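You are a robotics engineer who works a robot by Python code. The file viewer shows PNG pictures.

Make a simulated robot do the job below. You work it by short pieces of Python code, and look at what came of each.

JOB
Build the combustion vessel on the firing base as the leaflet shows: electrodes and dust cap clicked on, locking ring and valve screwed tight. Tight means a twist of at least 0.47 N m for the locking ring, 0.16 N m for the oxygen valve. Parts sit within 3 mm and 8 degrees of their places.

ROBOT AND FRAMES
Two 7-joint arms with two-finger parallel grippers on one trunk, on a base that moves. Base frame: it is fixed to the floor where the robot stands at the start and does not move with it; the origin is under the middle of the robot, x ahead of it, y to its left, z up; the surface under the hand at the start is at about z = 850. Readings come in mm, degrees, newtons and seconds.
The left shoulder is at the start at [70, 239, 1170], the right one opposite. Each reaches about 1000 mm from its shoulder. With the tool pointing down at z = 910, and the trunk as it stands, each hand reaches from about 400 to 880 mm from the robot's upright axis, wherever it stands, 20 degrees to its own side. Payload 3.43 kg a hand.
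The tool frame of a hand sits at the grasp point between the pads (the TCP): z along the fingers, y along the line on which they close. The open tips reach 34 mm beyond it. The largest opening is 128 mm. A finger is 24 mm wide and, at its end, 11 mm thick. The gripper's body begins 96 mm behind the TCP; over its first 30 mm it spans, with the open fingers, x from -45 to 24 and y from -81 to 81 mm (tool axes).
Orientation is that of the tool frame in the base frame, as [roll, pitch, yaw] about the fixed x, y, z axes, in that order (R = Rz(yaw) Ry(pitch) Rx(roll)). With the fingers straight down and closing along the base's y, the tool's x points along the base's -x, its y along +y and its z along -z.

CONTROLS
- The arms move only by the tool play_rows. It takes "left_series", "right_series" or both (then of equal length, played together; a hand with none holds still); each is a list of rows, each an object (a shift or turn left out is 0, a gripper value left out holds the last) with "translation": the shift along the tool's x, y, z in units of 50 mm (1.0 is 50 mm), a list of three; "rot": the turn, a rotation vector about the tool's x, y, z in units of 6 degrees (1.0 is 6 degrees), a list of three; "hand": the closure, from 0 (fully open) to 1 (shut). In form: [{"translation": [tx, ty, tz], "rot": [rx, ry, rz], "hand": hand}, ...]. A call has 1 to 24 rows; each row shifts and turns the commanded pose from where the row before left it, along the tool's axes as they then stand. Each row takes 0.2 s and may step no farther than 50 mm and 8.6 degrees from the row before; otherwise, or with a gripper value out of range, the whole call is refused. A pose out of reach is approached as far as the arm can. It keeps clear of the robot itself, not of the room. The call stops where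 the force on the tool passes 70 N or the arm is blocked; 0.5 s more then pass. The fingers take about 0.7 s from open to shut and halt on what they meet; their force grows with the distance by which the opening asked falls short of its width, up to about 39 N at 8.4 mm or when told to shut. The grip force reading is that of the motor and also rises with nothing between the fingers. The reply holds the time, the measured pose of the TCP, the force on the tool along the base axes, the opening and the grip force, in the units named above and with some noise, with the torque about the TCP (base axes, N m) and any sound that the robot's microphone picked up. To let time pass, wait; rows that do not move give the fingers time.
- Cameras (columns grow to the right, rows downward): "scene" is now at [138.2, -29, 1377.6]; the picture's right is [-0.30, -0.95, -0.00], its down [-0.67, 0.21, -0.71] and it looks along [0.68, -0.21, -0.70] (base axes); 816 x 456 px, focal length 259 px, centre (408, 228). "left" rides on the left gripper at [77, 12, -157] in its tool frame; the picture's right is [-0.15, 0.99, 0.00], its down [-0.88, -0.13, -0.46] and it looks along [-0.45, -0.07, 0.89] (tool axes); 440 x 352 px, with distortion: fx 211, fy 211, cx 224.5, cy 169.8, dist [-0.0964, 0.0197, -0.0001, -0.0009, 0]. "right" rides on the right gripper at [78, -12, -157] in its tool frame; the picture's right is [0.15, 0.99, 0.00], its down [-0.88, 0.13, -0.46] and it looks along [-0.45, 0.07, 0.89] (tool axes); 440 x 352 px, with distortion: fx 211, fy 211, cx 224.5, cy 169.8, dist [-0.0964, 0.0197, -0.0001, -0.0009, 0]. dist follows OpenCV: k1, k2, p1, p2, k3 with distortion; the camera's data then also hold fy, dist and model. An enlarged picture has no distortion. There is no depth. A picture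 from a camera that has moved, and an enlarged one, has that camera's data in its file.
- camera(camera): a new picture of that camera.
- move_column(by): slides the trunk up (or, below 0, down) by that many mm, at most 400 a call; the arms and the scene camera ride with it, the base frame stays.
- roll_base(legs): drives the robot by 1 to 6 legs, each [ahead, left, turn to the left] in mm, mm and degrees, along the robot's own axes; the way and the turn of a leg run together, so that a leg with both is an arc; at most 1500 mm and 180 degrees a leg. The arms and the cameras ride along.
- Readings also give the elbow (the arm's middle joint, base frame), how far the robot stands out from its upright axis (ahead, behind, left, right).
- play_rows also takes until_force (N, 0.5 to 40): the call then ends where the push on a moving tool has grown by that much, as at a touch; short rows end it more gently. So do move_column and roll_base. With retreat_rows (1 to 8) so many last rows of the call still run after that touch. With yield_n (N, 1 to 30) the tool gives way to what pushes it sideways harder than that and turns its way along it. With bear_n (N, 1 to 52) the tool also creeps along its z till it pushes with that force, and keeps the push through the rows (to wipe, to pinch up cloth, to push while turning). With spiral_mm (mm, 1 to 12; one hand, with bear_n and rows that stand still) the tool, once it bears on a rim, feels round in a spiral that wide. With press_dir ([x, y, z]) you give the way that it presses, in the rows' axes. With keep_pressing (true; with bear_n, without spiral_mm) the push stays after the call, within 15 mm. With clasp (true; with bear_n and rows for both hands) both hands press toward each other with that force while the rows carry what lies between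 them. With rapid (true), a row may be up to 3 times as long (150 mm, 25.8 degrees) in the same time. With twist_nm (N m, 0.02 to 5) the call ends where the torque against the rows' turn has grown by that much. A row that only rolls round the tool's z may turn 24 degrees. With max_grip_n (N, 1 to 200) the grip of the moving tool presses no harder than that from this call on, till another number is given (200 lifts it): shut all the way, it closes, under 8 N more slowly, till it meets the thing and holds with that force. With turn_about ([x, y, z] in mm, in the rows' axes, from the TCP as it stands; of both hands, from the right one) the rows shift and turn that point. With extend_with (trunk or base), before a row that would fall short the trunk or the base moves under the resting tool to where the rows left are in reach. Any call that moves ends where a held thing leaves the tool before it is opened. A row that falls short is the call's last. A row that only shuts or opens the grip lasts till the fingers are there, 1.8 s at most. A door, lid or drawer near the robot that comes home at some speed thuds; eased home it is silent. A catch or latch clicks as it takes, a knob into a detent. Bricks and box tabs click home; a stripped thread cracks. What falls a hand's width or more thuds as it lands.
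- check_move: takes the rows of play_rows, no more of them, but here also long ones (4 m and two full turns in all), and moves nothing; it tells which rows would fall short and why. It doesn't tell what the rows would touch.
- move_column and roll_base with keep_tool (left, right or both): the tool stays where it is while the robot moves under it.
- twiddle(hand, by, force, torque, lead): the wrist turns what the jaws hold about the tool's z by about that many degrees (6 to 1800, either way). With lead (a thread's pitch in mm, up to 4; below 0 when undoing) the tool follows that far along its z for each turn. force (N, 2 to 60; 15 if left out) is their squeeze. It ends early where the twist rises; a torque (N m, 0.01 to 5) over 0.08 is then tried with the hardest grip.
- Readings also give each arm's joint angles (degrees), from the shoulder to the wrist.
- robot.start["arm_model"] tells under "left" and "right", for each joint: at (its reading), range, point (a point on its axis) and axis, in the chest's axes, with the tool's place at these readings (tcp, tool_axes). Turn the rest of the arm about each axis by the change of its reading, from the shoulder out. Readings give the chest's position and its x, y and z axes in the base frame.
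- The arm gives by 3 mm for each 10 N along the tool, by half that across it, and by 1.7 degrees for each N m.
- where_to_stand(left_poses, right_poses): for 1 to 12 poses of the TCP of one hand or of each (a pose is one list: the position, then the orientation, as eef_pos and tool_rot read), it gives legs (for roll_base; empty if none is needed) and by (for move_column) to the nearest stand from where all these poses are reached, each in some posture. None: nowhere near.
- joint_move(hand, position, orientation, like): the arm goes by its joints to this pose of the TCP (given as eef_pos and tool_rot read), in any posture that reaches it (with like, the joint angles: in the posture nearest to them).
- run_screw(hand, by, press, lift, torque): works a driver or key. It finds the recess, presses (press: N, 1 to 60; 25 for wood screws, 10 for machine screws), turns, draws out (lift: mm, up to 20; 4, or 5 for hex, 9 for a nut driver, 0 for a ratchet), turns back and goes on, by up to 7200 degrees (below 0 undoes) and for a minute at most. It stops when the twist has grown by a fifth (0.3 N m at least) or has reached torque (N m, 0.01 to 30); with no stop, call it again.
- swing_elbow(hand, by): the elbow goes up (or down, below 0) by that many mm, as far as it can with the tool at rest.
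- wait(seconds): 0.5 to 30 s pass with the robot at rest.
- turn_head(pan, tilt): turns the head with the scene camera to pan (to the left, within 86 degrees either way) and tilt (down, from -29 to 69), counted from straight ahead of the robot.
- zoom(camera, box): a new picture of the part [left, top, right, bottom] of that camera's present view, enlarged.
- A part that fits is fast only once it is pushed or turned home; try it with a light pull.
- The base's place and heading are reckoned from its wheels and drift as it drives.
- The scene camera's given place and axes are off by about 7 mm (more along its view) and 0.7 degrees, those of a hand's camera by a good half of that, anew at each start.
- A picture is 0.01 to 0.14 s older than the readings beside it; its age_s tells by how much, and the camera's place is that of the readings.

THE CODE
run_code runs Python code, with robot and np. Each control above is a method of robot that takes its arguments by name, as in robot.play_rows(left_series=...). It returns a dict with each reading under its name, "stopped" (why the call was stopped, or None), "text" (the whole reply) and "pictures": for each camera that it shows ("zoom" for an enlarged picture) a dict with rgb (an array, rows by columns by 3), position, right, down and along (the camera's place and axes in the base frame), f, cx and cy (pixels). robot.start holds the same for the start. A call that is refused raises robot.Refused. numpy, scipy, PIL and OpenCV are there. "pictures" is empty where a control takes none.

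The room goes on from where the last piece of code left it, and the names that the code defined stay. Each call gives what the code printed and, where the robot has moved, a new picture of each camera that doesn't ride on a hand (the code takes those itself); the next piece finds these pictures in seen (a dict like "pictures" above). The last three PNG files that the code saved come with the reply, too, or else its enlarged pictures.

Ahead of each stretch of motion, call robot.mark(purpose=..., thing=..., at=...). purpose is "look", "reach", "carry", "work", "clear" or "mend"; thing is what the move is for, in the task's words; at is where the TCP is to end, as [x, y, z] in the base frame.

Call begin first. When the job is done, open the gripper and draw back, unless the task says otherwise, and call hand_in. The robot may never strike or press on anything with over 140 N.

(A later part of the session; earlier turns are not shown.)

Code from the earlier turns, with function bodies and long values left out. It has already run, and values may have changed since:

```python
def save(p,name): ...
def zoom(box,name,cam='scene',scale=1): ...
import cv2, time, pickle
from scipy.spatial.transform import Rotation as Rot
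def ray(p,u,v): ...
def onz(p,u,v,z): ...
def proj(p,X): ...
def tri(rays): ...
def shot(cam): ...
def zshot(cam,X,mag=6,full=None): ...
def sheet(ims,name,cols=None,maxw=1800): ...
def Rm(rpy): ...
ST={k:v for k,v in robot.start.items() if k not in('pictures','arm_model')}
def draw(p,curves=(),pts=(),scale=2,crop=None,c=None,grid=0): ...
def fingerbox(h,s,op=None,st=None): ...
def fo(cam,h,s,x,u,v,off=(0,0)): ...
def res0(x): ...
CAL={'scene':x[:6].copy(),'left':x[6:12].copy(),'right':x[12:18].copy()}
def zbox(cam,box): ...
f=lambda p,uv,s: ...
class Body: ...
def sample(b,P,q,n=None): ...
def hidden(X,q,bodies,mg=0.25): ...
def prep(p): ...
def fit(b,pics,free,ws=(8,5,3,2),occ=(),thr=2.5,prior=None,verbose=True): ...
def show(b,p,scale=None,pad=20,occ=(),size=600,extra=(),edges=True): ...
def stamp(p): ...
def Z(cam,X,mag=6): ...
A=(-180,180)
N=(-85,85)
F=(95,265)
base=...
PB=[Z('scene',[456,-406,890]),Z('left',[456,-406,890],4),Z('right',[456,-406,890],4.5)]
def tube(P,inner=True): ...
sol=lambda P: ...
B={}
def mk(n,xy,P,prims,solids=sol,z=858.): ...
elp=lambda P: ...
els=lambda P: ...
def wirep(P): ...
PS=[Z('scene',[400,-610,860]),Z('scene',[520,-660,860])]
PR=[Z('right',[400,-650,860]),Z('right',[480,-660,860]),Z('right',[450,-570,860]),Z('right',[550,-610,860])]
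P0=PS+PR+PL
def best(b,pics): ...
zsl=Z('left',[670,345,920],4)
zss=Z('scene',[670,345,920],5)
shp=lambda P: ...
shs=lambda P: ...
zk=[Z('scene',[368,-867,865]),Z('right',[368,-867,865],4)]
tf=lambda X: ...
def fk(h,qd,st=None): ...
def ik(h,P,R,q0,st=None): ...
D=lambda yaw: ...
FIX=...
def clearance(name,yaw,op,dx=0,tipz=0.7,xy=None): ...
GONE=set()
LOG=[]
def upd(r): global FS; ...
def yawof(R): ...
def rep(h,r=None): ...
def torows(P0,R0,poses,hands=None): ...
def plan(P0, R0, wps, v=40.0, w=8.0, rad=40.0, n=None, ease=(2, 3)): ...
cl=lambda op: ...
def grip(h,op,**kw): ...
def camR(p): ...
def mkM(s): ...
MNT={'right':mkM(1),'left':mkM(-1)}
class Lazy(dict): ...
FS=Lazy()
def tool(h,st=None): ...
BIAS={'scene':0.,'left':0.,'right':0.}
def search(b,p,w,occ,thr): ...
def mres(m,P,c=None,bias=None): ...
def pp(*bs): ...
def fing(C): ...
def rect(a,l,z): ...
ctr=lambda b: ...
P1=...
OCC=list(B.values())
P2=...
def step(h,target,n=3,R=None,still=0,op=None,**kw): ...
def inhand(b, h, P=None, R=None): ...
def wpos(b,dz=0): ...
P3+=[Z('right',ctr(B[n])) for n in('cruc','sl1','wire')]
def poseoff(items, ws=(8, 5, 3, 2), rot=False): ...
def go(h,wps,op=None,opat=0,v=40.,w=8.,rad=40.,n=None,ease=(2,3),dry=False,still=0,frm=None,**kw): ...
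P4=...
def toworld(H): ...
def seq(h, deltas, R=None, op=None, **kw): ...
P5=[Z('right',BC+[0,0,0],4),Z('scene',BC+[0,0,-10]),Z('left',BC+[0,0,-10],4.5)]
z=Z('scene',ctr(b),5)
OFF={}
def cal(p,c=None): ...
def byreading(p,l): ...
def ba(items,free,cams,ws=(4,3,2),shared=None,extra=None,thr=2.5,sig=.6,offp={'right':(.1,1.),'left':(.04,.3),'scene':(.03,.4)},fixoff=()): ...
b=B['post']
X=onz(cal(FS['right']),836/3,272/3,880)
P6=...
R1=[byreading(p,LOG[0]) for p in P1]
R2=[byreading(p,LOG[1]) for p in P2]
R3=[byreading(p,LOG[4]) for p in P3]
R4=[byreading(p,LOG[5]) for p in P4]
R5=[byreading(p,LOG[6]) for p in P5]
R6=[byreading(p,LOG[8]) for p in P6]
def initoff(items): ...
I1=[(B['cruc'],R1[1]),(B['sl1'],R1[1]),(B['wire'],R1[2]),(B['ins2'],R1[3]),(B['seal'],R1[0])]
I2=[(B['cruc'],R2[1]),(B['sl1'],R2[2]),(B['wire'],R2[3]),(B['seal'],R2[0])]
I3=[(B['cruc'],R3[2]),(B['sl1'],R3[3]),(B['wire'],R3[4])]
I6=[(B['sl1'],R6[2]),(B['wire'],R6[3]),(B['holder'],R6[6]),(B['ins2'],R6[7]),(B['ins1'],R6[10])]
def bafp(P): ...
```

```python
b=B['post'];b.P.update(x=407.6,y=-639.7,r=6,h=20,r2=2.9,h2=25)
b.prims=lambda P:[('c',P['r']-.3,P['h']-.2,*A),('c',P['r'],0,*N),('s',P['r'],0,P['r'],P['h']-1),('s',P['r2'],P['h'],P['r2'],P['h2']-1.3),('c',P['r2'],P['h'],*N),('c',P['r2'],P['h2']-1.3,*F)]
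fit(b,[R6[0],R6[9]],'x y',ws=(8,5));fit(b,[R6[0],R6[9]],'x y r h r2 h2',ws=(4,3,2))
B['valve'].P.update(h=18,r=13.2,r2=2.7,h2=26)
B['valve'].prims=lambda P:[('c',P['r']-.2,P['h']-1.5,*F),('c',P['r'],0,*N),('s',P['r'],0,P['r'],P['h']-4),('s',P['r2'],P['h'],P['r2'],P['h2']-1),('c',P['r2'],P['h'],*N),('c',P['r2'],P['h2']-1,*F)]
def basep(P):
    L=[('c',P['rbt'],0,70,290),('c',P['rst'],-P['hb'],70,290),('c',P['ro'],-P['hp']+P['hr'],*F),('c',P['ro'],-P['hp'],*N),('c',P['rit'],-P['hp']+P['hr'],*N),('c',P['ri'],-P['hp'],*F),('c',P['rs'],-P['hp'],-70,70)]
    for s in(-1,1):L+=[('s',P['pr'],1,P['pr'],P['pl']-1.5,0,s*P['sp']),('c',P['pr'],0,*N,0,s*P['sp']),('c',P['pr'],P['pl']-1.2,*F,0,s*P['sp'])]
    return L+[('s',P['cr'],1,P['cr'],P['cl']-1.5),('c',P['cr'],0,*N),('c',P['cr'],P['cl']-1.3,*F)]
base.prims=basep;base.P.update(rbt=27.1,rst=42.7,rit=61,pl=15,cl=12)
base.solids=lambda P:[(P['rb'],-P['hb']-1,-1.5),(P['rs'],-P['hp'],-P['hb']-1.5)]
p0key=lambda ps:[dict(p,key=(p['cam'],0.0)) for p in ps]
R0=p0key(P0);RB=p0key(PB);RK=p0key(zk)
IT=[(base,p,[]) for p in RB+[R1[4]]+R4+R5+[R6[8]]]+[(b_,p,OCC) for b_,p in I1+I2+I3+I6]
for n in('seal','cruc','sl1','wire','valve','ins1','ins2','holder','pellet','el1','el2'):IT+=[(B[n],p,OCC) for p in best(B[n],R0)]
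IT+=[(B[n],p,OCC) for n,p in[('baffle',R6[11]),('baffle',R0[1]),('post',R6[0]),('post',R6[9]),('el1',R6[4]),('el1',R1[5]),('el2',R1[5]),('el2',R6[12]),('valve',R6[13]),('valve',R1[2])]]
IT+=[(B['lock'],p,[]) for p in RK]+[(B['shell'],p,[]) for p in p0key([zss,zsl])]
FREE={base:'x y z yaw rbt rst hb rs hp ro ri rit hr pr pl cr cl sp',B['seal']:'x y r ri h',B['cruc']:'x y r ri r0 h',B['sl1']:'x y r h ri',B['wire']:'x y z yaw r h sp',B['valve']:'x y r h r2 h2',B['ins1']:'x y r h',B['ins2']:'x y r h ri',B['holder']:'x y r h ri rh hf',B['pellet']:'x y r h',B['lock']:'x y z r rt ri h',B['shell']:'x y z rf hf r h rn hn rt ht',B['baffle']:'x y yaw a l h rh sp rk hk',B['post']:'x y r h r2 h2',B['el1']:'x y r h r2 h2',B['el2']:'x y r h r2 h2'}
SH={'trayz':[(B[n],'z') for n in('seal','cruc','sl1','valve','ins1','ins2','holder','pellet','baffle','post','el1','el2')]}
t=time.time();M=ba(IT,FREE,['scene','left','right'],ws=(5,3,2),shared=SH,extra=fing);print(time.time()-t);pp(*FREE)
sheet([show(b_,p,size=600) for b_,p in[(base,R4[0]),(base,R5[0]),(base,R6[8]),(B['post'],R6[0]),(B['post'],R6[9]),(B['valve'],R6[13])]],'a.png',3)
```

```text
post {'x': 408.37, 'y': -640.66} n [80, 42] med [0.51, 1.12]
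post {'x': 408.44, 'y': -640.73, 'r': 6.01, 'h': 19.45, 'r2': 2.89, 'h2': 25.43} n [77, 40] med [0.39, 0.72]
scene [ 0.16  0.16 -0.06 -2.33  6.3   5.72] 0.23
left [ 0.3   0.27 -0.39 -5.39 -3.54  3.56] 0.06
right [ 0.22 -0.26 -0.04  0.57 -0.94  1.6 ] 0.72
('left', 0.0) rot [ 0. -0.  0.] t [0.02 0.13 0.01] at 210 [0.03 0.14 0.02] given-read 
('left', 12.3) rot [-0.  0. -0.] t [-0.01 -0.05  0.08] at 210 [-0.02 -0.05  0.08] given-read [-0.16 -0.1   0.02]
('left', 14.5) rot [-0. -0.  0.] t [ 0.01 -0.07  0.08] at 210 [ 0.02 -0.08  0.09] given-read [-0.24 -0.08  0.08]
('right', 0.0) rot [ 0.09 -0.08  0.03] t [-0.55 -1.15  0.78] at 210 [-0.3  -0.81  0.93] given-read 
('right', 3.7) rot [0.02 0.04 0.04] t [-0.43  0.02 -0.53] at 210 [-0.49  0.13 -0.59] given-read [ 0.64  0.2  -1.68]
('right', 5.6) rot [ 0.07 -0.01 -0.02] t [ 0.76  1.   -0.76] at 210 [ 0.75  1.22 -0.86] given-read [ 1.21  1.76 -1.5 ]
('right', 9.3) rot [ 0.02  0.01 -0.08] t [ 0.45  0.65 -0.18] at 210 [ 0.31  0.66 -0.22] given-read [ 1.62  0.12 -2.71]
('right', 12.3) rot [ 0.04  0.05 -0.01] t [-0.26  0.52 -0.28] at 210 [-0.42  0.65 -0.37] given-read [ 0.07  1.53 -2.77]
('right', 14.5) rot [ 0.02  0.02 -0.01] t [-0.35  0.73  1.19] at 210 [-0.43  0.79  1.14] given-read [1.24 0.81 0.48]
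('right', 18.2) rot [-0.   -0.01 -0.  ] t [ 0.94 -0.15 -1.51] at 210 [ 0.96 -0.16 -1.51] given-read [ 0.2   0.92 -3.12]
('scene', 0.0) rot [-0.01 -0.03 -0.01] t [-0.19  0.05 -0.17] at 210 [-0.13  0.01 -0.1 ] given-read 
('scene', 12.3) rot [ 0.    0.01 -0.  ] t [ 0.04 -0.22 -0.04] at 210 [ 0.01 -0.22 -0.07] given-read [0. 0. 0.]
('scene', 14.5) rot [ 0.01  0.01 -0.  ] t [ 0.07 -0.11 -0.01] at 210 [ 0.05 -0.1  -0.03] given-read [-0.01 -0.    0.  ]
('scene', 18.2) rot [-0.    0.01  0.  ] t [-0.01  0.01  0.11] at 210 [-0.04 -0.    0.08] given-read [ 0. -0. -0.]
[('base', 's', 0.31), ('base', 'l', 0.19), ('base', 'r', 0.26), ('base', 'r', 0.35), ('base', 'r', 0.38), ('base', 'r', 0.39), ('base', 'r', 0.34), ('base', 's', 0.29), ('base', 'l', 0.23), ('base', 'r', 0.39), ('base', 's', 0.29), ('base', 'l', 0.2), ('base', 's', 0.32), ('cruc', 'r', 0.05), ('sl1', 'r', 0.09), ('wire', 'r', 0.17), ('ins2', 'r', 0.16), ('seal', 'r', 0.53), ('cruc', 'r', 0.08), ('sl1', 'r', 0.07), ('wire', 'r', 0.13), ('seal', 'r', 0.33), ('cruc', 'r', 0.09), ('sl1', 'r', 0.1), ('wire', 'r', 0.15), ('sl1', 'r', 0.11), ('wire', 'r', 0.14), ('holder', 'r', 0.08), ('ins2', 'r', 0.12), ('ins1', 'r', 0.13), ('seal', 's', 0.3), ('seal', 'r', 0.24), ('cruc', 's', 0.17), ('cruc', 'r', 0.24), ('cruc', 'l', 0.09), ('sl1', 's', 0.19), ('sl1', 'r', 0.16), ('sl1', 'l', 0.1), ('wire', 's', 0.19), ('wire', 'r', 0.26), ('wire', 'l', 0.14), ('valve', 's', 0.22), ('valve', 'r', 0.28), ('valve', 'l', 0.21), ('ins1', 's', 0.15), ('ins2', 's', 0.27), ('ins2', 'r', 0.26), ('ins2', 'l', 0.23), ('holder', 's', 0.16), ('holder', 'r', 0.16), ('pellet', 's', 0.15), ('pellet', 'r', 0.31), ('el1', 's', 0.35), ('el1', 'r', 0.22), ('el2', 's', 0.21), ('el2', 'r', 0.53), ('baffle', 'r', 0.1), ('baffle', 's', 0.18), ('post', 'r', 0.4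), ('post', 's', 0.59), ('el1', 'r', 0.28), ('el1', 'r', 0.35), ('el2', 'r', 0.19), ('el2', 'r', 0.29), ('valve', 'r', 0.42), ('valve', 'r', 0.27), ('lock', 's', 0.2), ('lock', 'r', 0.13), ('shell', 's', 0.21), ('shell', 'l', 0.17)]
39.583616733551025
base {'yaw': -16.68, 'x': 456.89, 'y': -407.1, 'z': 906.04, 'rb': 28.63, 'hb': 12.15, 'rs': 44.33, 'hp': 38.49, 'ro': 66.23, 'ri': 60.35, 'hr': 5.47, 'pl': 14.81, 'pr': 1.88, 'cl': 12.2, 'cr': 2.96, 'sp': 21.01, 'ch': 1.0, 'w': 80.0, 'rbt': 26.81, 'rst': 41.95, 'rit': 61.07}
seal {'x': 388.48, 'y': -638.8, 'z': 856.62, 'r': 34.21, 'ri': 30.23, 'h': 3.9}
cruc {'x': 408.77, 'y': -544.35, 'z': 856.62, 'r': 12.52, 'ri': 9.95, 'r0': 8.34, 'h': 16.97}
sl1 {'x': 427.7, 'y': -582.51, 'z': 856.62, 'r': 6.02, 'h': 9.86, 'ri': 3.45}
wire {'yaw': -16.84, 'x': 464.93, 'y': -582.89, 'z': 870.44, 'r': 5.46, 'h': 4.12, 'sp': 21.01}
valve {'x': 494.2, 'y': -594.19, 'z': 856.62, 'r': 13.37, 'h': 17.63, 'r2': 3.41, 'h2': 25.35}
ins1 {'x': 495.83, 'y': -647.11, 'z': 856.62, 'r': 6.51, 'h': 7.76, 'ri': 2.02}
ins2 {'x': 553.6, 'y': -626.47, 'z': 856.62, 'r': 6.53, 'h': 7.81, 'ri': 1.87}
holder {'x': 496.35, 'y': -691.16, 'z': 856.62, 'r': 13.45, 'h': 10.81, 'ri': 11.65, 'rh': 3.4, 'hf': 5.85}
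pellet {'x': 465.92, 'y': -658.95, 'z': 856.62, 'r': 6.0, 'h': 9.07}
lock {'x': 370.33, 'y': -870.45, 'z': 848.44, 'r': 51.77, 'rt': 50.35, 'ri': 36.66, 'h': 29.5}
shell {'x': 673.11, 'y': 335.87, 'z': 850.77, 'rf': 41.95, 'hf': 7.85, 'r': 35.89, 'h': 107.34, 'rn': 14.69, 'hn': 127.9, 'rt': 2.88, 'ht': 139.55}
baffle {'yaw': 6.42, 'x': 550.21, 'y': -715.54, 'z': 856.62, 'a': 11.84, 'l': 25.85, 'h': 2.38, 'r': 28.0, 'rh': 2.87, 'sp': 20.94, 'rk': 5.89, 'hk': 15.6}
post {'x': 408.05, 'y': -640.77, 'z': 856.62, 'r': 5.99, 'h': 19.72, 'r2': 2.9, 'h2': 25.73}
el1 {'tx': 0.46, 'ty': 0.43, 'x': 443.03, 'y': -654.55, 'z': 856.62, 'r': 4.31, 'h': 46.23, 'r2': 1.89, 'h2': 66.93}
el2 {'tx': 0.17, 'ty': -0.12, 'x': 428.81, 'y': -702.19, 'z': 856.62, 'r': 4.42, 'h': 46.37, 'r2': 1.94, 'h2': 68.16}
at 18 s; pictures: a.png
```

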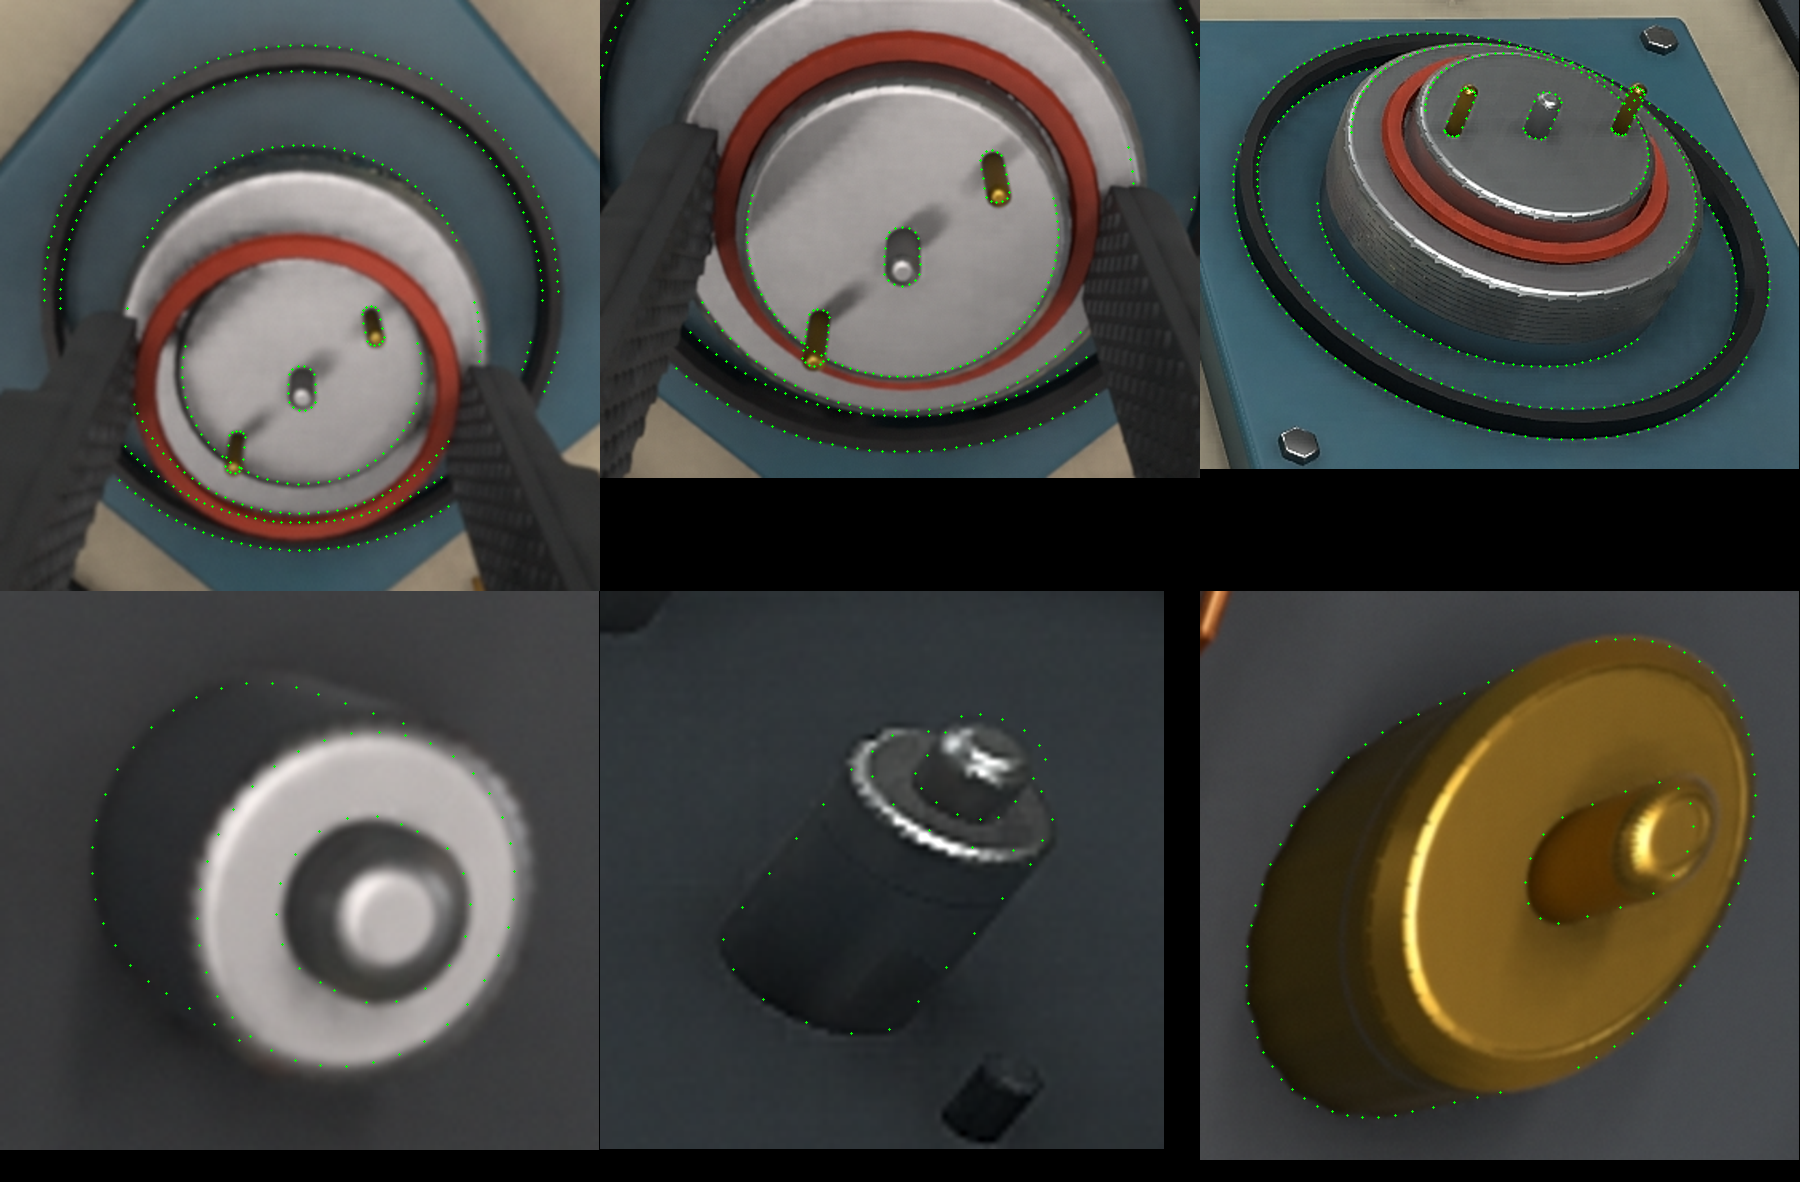

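```python
lib3=r'''
TIP=35.2;ZT=856.62
CUR={};STOP=[]
def upd(r):
    global FS
    for k,v in r.items():
        if k!='pictures':ST[k]=v
    FS=Lazy();CUR.clear();STOP.clear();LOG.append({k:v for k,v in r.items() if k!='pictures'});return r
def tool(h,st=None):
    if h not in CUR:
        p=FS[h];R=camR(p)@MNT[h][1].T;Pg=np.array(p['position'])-R@MNT[h][0];Pr=np.array(ST[h+'_eef_pos'],float)
        Rr=Rm(ST[h+'_tool_rot']);R=Rot.from_rotvec(Rot.from_matrix(R@Rr.T).as_rotvec()/2).as_matrix()@Rr
        CUR[h]=((Pg+Pr)/2+(np.array([-.3,0,.7]) if h=='right' else 0),R)
    return CUR[h][0].copy(),CUR[h][1].copy()
def stamp(p):
    p['tool']={h:tool(h) for h in('left','right')};p['op']={h:ST[h+'_opening'] for h in('left','right')};p.pop('R',None);h=p['cam']
    if h!='scene':
        P,R=p['tool'][h];p['position']=P+R@MNT[h][0];p['right'],p['down'],p['along']=(R@MNT[h][1]).T
    return p
def Z(cam,X,mag=6):
    p=stamp(zshot(cam,np.array(X,float),mag,full=stamp(dict(FS[cam]))));STOP.append(p);return p
def loc(h,items,ws=(14,9,5,3,2)):
    d,e=poseoff([(it[0],it[1],it[2] if len(it)>2 else []) for it in items],ws=ws);P,R=tool(h);CUR[h]=(P+d[:3],R)
    for p in STOP:stamp(p)
    print('loc',h,'shift',d[:3],'res',round(e,2),'-> tcp',CUR[h][0],'minus reading',CUR[h][0]-ST[h+'_eef_pos'])
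'''
exec(lib3)
CUR['right']=(np.array([350.5+.96,-690.3-.16,924.6-1.51]),Rm(ST['right_tool_rot']))
Y=73.3;Y0=-16.7;EA=np.array([np.cos(np.radians(Y0)),np.sin(np.radians(Y0)),0]);EL=np.array([-EA[1],EA[0],0])
BC=np.array([base.P['x'],base.P['y'],base.P['z']]);C0=BC*[1,1,0]
FIX=[((p[0]+.7,p[1]-1.3),r_,h_) for p,r_,h_ in FIX]
print([(yw,clearance('post',yw,24,0,8.5)) for yw in(43,58,73,88,103)])
b=B['post'];x,y=b.P['x'],b.P['y']
robot.mark(purpose='reach',thing='crucible post',at=[x,y,900])
r=go('right',[([x,y,930],Y),([x,y,ZT+8.5+TIP],Y)],op=24,v=22,rad=10,still=1)
zz=[Z('right',ctr(b)),Z('right',ctr(B['sl1'])),Z('right',ctr(B['cruc'])),Z('right',ctr(B['wire']))]
loc('right',[(B['sl1'],zz[1]),(B['cruc'],zz[2]),(B['wire'],zz[3])])
print(inhand(b,'right').P)
sheet([show(b,zz[0],pad=90),show(B['sl1'],zz[1])],'a.png')
```

```text
[(43, (np.float64(1.4), 'el1')), (58, (np.float64(2.7), 'el1')), (73, (np.float64(3.2), 'el1')), (88, (np.float64(1.2), 'el1')), (103, (np.float64(5.0), 'el1'))]
t 20.2 right [ 408.  -640.9  902.2] [179.9   0.   73.7] F [-0.2, -0.3, -0.3] T [-0.01, -0.03, -0.02] op 24.3 gf 0.0 stop: None []
   at [ 408.4  -640.2   901.76] err [0.35 0.57 1.44] rot [ 0.02 -0.11  0.32] rows 9
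loc right shift [-0.51 -0.45 -0.17] res 0.15 -> tcp [ 407.89 -640.65  901.59] minus reading [-0.11  0.25 -0.61]
{'tx': 0.0, 'ty': 0.0, 'yaw': np.float64(-73.623318725352), 'x': np.float64(-0.11838960047736864), 'y': np.float64(-0.10551518182655294), 'z': np.float64(-44.9653749393816), 'r': 5.986665351131985, 'h': 19.719288104957755, 'r2': 2.9022316784127193, 'h2': 25.729091208582346}
at 20 s; pictures: scene, a.png
```

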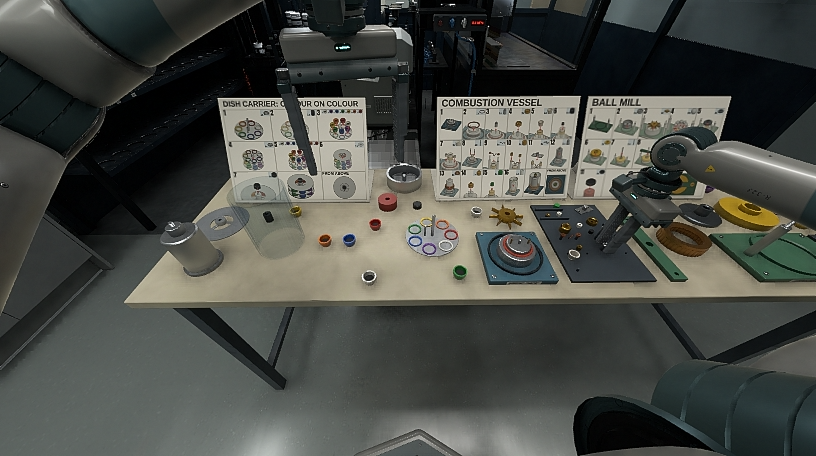

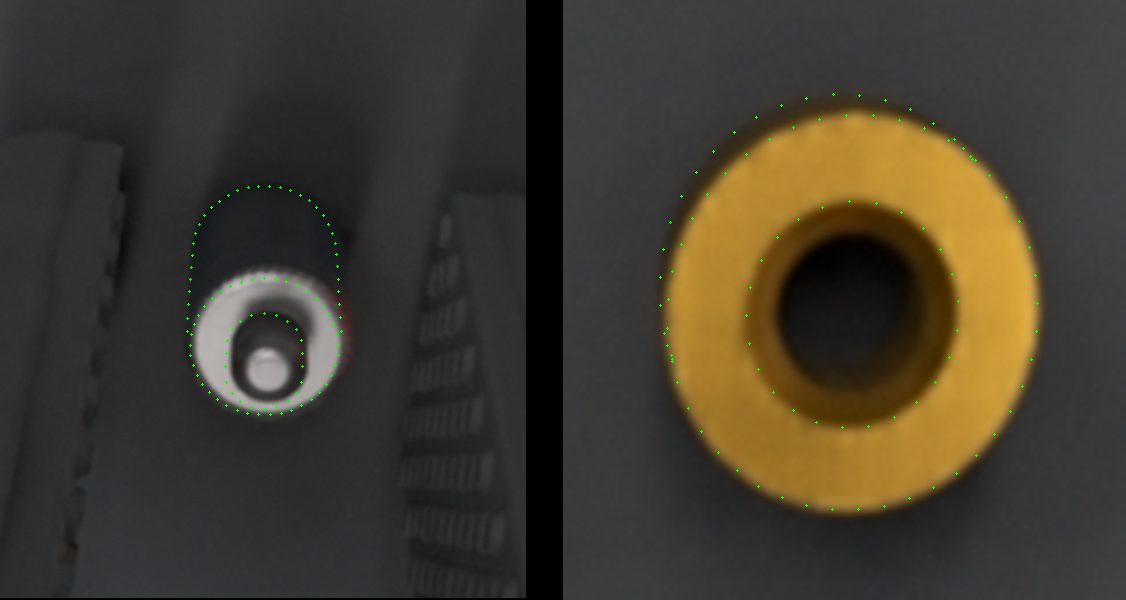

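```python
fit(b,[zz[0],R6[0],R6[9]],'x y r h r2 h2',ws=(5,3,2))
H=inhand(b,'right')
grip('right',0,max_grip_n=25);GONE.add('post')
robot.mark(purpose='carry',thing='crucible post',at=[BC[0],BC[1],951])
P,R=tool('right')
r=go('right',[([P[0],P[1],995],Y),([BC[0],BC[1],995],Y),([BC[0],BC[1],BC[2]+17-H.P['z']],Y)],rad=40,still=2)
zz=[Z('right',BC+[0,0,15],4),Z('right',BC+[0,0,20],6),Z('left',BC+[0,0,15]),Z('scene',BC+[0,0,15])]
loc('right',[(base,zz[0],[H]),(base,zz[1],[H])])
fit(H,zz[1:3],'x y z',ws=(6,4,3,2),prior={'z':.3});print(wpos(H)-BC)
sheet([show([H,base],p,size=800) for p in zz],'a.png',2)
```

```text
post {'x': 408.31, 'y': -640.94, 'r': 5.99, 'h': 18.71, 'r2': 2.9, 'h2': 24.29} n [82, 76, 41] med [0.35, 0.43, 0.67]
t 21.3 right [ 407.8 -640.9  901.7] [-179.9   -0.1   73.6] F [-0.5, 0.1, -0.5] T [0.0, 0.0, 0.0] op 12.4 gf 21.5 stop: None []
t 23.9 right [ 455.8 -407.6  967.8] [179.8   0.1  73. ] F [-0.2, -0.1, -0.5] T [0.0, 0.02, -0.04] op 12.4 gf 21.4 stop: None []
   at [ 455.81 -407.    967.69] err [-1.07  0.1  -0.32] rot [-0.05 -0.1  -0.22] rows 13
loc right shift [-0.32 -0.1  -0.14] res 0.38 -> tcp [ 455.49 -407.1   967.55] minus reading [-0.31  0.5  -0.25]
post_h {'x': -0.36, 'y': -0.51, 'z': -44.96} n [65, 25] med [0.95, 0.45]
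[-0.93 -0.54 16.55]
at 24 s; pictures: scene, a.png
```

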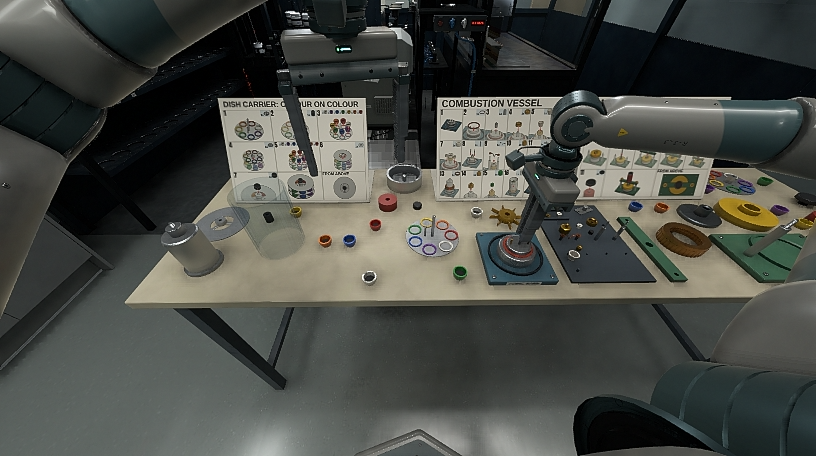

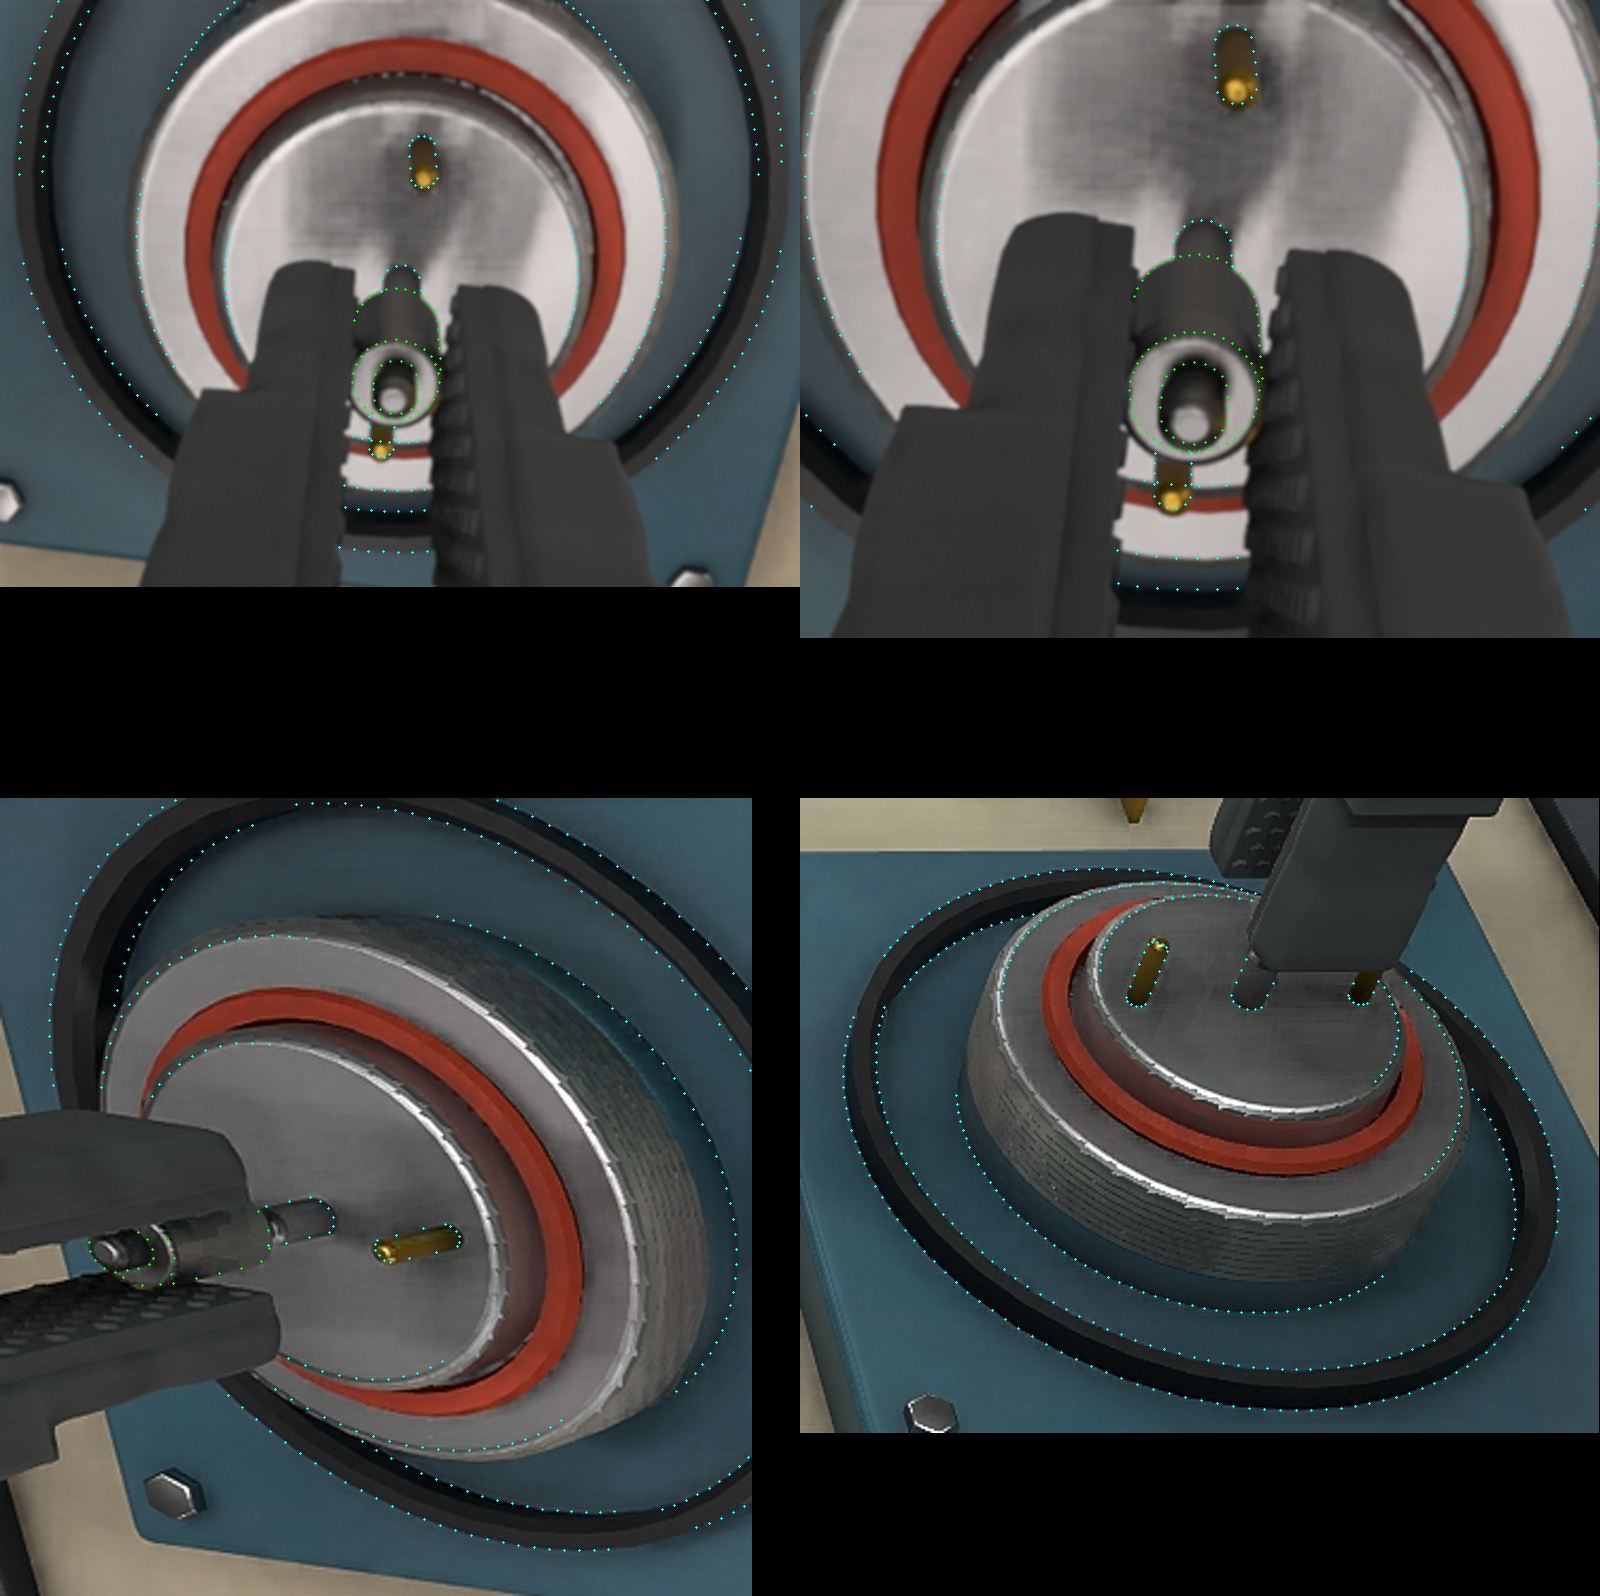

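```python
def insert(h,d,depth,R=None,pre=2,f=4,over=2.0,slow=1.6,free=4.5,**kw):
    # lateral correction within the free height, then a slow straight descent
    zs=[free*0.25,free*0.55][:pre];z=zs[-1] if zs else 0
    while z<depth+over-1e-6:z=min(z+slow,depth+over);zs.append(z)
    return seq(h,[[d[0],d[1],-z] for z in zs],R=R,until_force=f,**kw)
e=BC-wpos(H)
r=insert('right',e,-e[2],R=Y,slow=2)
zz=[Z('right',BC+[0,0,5],4),Z('right',BC+[0,0,10],6),Z('left',BC+[0,0,10])]
loc('right',[(base,zz[0],[H]),(base,zz[1],[H])]);print(wpos(H)-BC)
sheet([show([H],p,size=600,pad=70) for p in zz[1:]],'a.png',2)
```

```text
t 26.3 right [ 458.  -406.7  949.9] [179.8   0.1  73. ] F [0.4, -0.1, 2.4] T [0.04, 0.01, 0.0] op 12.4 gf 21.0 stop: None []
   at [ 457.96 -405.87  949.78] moved [  2.46   1.24 -17.77] rot [-0.08 -0.1  -0.27]
loc right shift [-0.61 -0.59  0.79] res 0.36 -> tcp [ 457.35 -406.45  950.56] minus reading [-0.65  0.25  0.66]
[ 0.93  0.08 -0.43]
at 26 s; pictures: scene, a.png
```

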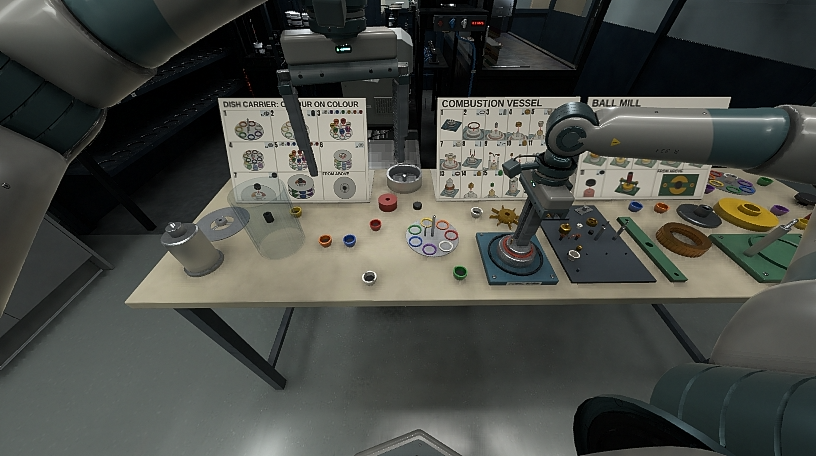

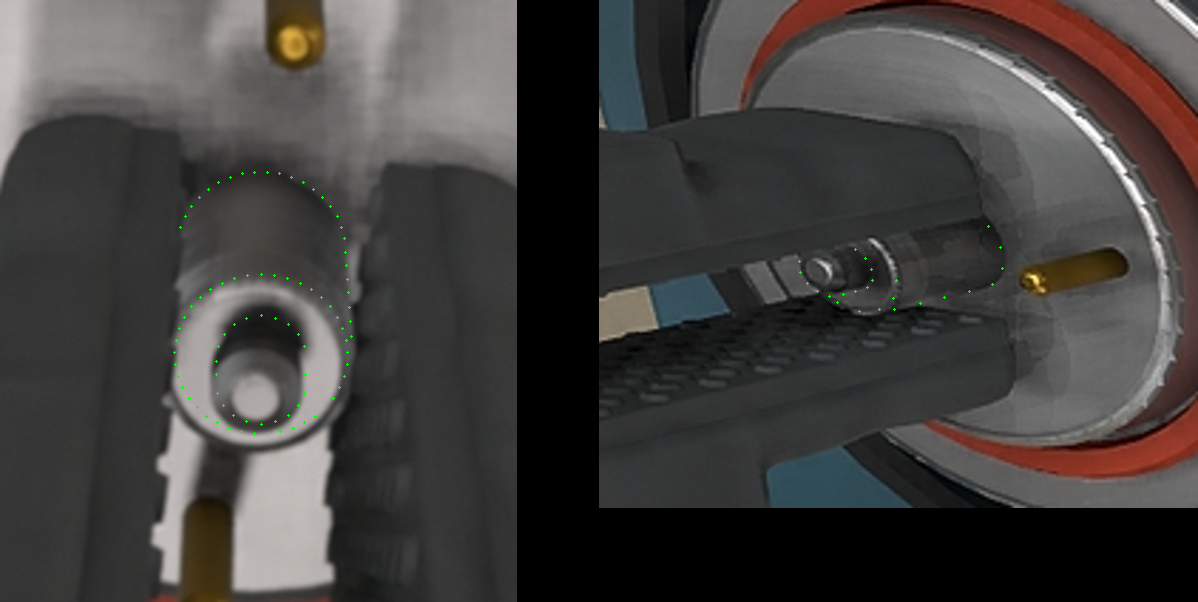

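```python
def check(n,cams=('scene',),free='x y',ws=(8,5,3,2)):
    b=B[n];o=np.array([b.P['x'],b.P['y']]);ps=[Z(c,ctr(b)) for c in cams];c=Body(n,dict(b.P),b.prims,b.solids)
    fit(c,ps,free,ws=ws,occ=[B[k] for k in B if k not in GONE and k!=n]);print('   shift',np.array([c.P['x'],c.P['y']])-o);return c,ps
check('holder')
robot.mark(purpose='clear',thing='crucible post',at=[BC[0],BC[1],985])
grip('right',22,max_grip_n=200)
B['post'].P.update(x=BC[0],y=BC[1],z=BC[2],h=20,h2=25)
b=B['holder'];x,y=b.P['x'],b.P['y']
robot.mark(purpose='reach',thing='crucible holder',at=[x,y,ZT+2+TIP])
P,R=tool('right')
r=go('right',[([P[0],P[1],1000],Y),([x,y,995],Y),([x,y,ZT+17+TIP],Y)],op={4:38},rad=40,still=1)
zz=[Z('right',ctr(b)),Z('right',ctr(B['ins1'])),Z('right',ctr(B['wire'])),Z('right',ctr(B['pellet'])),Z('scene',BC+[0,0,10]),Z('left',BC+[0,0,10])]
loc('right',[(B['ins1'],zz[1]),(B['wire'],zz[2]),(b,zz[0])]);pp(inhand(b,'right'))
fit(B['post'],zz[4:],'x y h h2',ws=(3,2),prior={'h':.5,'h2':.5})
sheet([show(b,zz[0],pad=60),show(B['ins1'],zz[1]),show(B['pellet'],zz[3]),show(B['post'],zz[4]),show(B['post'],zz[5])],'a.png',3)
```

```text
holder {'x': 496.46, 'y': -691.14} n [77] med [0.14]
   shift [0.11 0.02]
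t 26.9 right [ 457.7 -407.2  948.9] [180.    0.   73.5] F [-0.4, 0.3, 0.8] T [-0.01, 0.02, -0.01] op 22.0 gf 0.0 stop: None []
t 30.1 right [ 495.9 -690.5  909.1] [180.   -0.1  73.2] F [0.2, 0.2, -0.4] T [0.0, 0.01, -0.04] op 38.0 gf 0.1 stop: None []
   at [ 496.   -690.77  910.02] err [-0.35  0.39  1.2 ] rot [ 0.05 -0.01 -0.07] rows 14
loc right shift [ 0.14  0.19 -1.14] res 0.31 -> tcp [ 496.14 -690.58  908.88] minus reading [ 0.24 -0.08 -0.22]
holder_h {'yaw': np.float64(-73.23), 'x': np.float64(-0.55), 'y': np.float64(-0.37), 'z': np.float64(-52.26), 'r': 13.45, 'h': 10.81, 'ri': 11.65, 'rh': 3.4, 'hf': 5.85}
post {'x': 456.96, 'y': -406.86, 'h': 19.88, 'h2': 24.94} n [50, 35] med [0.6, 0.66]
at 30 s; pictures: scene, a.png
```

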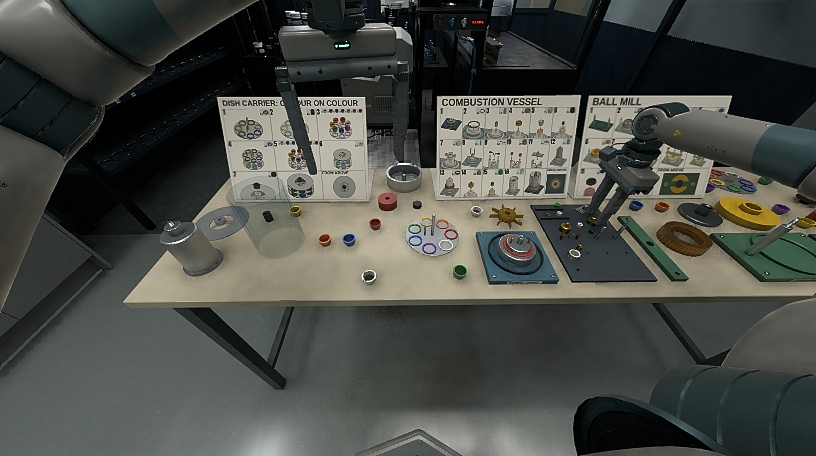

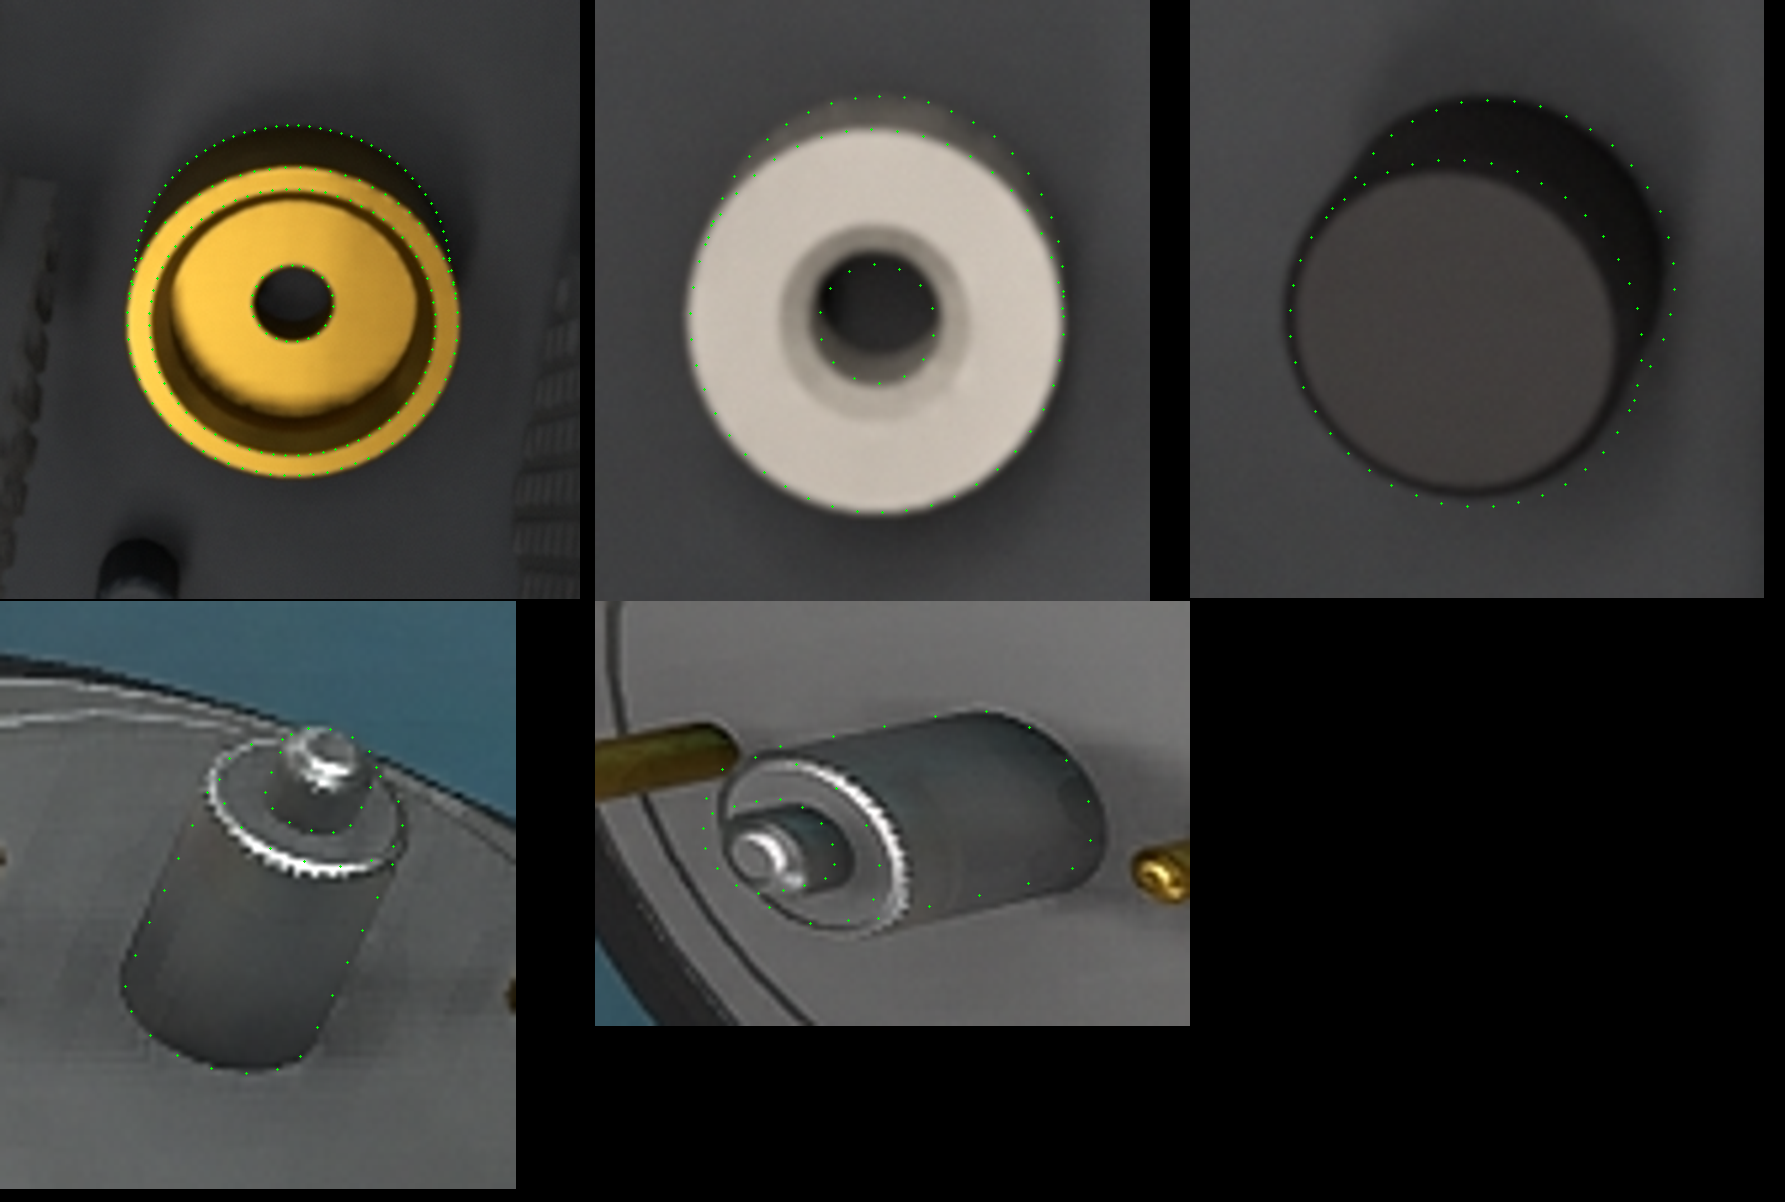

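```python
fit(B['pellet'],[zz[3]],'x y',ws=(5,3,2))
YC=-0.5
def tcp_for(X,yaw,hx=0.,hy=None,hz=0.):
    # TCP that puts hand-frame point (hx,hy,hz) at X
    hy=YC if hy is None else hy
    return np.array(X,float)-(D(yaw)@np.diag([1,-1,-1.]))@[hx,hy,hz]
def pick(h,b,yaw,tipz,hx=0.,force=25,n=3,z0=None):
    z0=b.P['z'] if z0 is None else z0
    T=tcp_for([b.P['x'],b.P['y'],z0],yaw,hx,None,-(TIP+tipz));P,R=tool(h)
    poses=plan(P,R,[(T,D(yaw))],n=n,ease=(1,1))+[(T,D(yaw))]
    r=upd(robot.play_rows(**{h+'_series':torows(P,R,poses)+[dict(hand=1.0)]},max_grip_n=force));rep(h);print('   at',tool(h)[0],'err',tool(h)[0]-T);GONE.add(b.name)
pick('right',b,Y,2.5)
zz=[Z('right',ctr(b)),Z('right',ctr(B['ins1'])),Z('right',ctr(B['wire']))]
loc('right',[(B['ins1'],zz[1]),(B['wire'],zz[2])]);H=inhand(b,'right');pp(H);fit(H,zz[:1],'x y z',ws=(8,5,3,2),prior={'z':.3})
sheet([show(H,zz[0],pad=60)],'a.png')
```

```text
pellet {'x': 465.66, 'y': -658.67} n [57] med [0.11]
t 31.9 right [ 494.5 -690.1  894.3] [-179.9   -0.2   73.2] F [0.2, -0.2, 0.5] T [0.01, 0.03, 0.01] op 26.0 gf 22.2 stop: None []
   at [ 494.93 -690.3   894.92] err [-0.93  0.72  0.6 ]
loc right shift [ 0.23 -0.11 -0.63] res 0.18 -> tcp [ 495.16 -690.41  894.3 ] minus reading [ 0.66 -0.31 -0.  ]
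holder_h {'yaw': np.float64(-73.22), 'x': np.float64(-0.46), 'y': np.float64(-1.41), 'z': np.float64(-37.67), 'r': 13.45, 'h': 10.81, 'ri': 11.65, 'rh': 3.4, 'hf': 5.85}
holder_h {'x': 0.03, 'y': -0.25, 'z': -37.16} n [210] med [0.24]
at 32 s; pictures: scene, a.png
```

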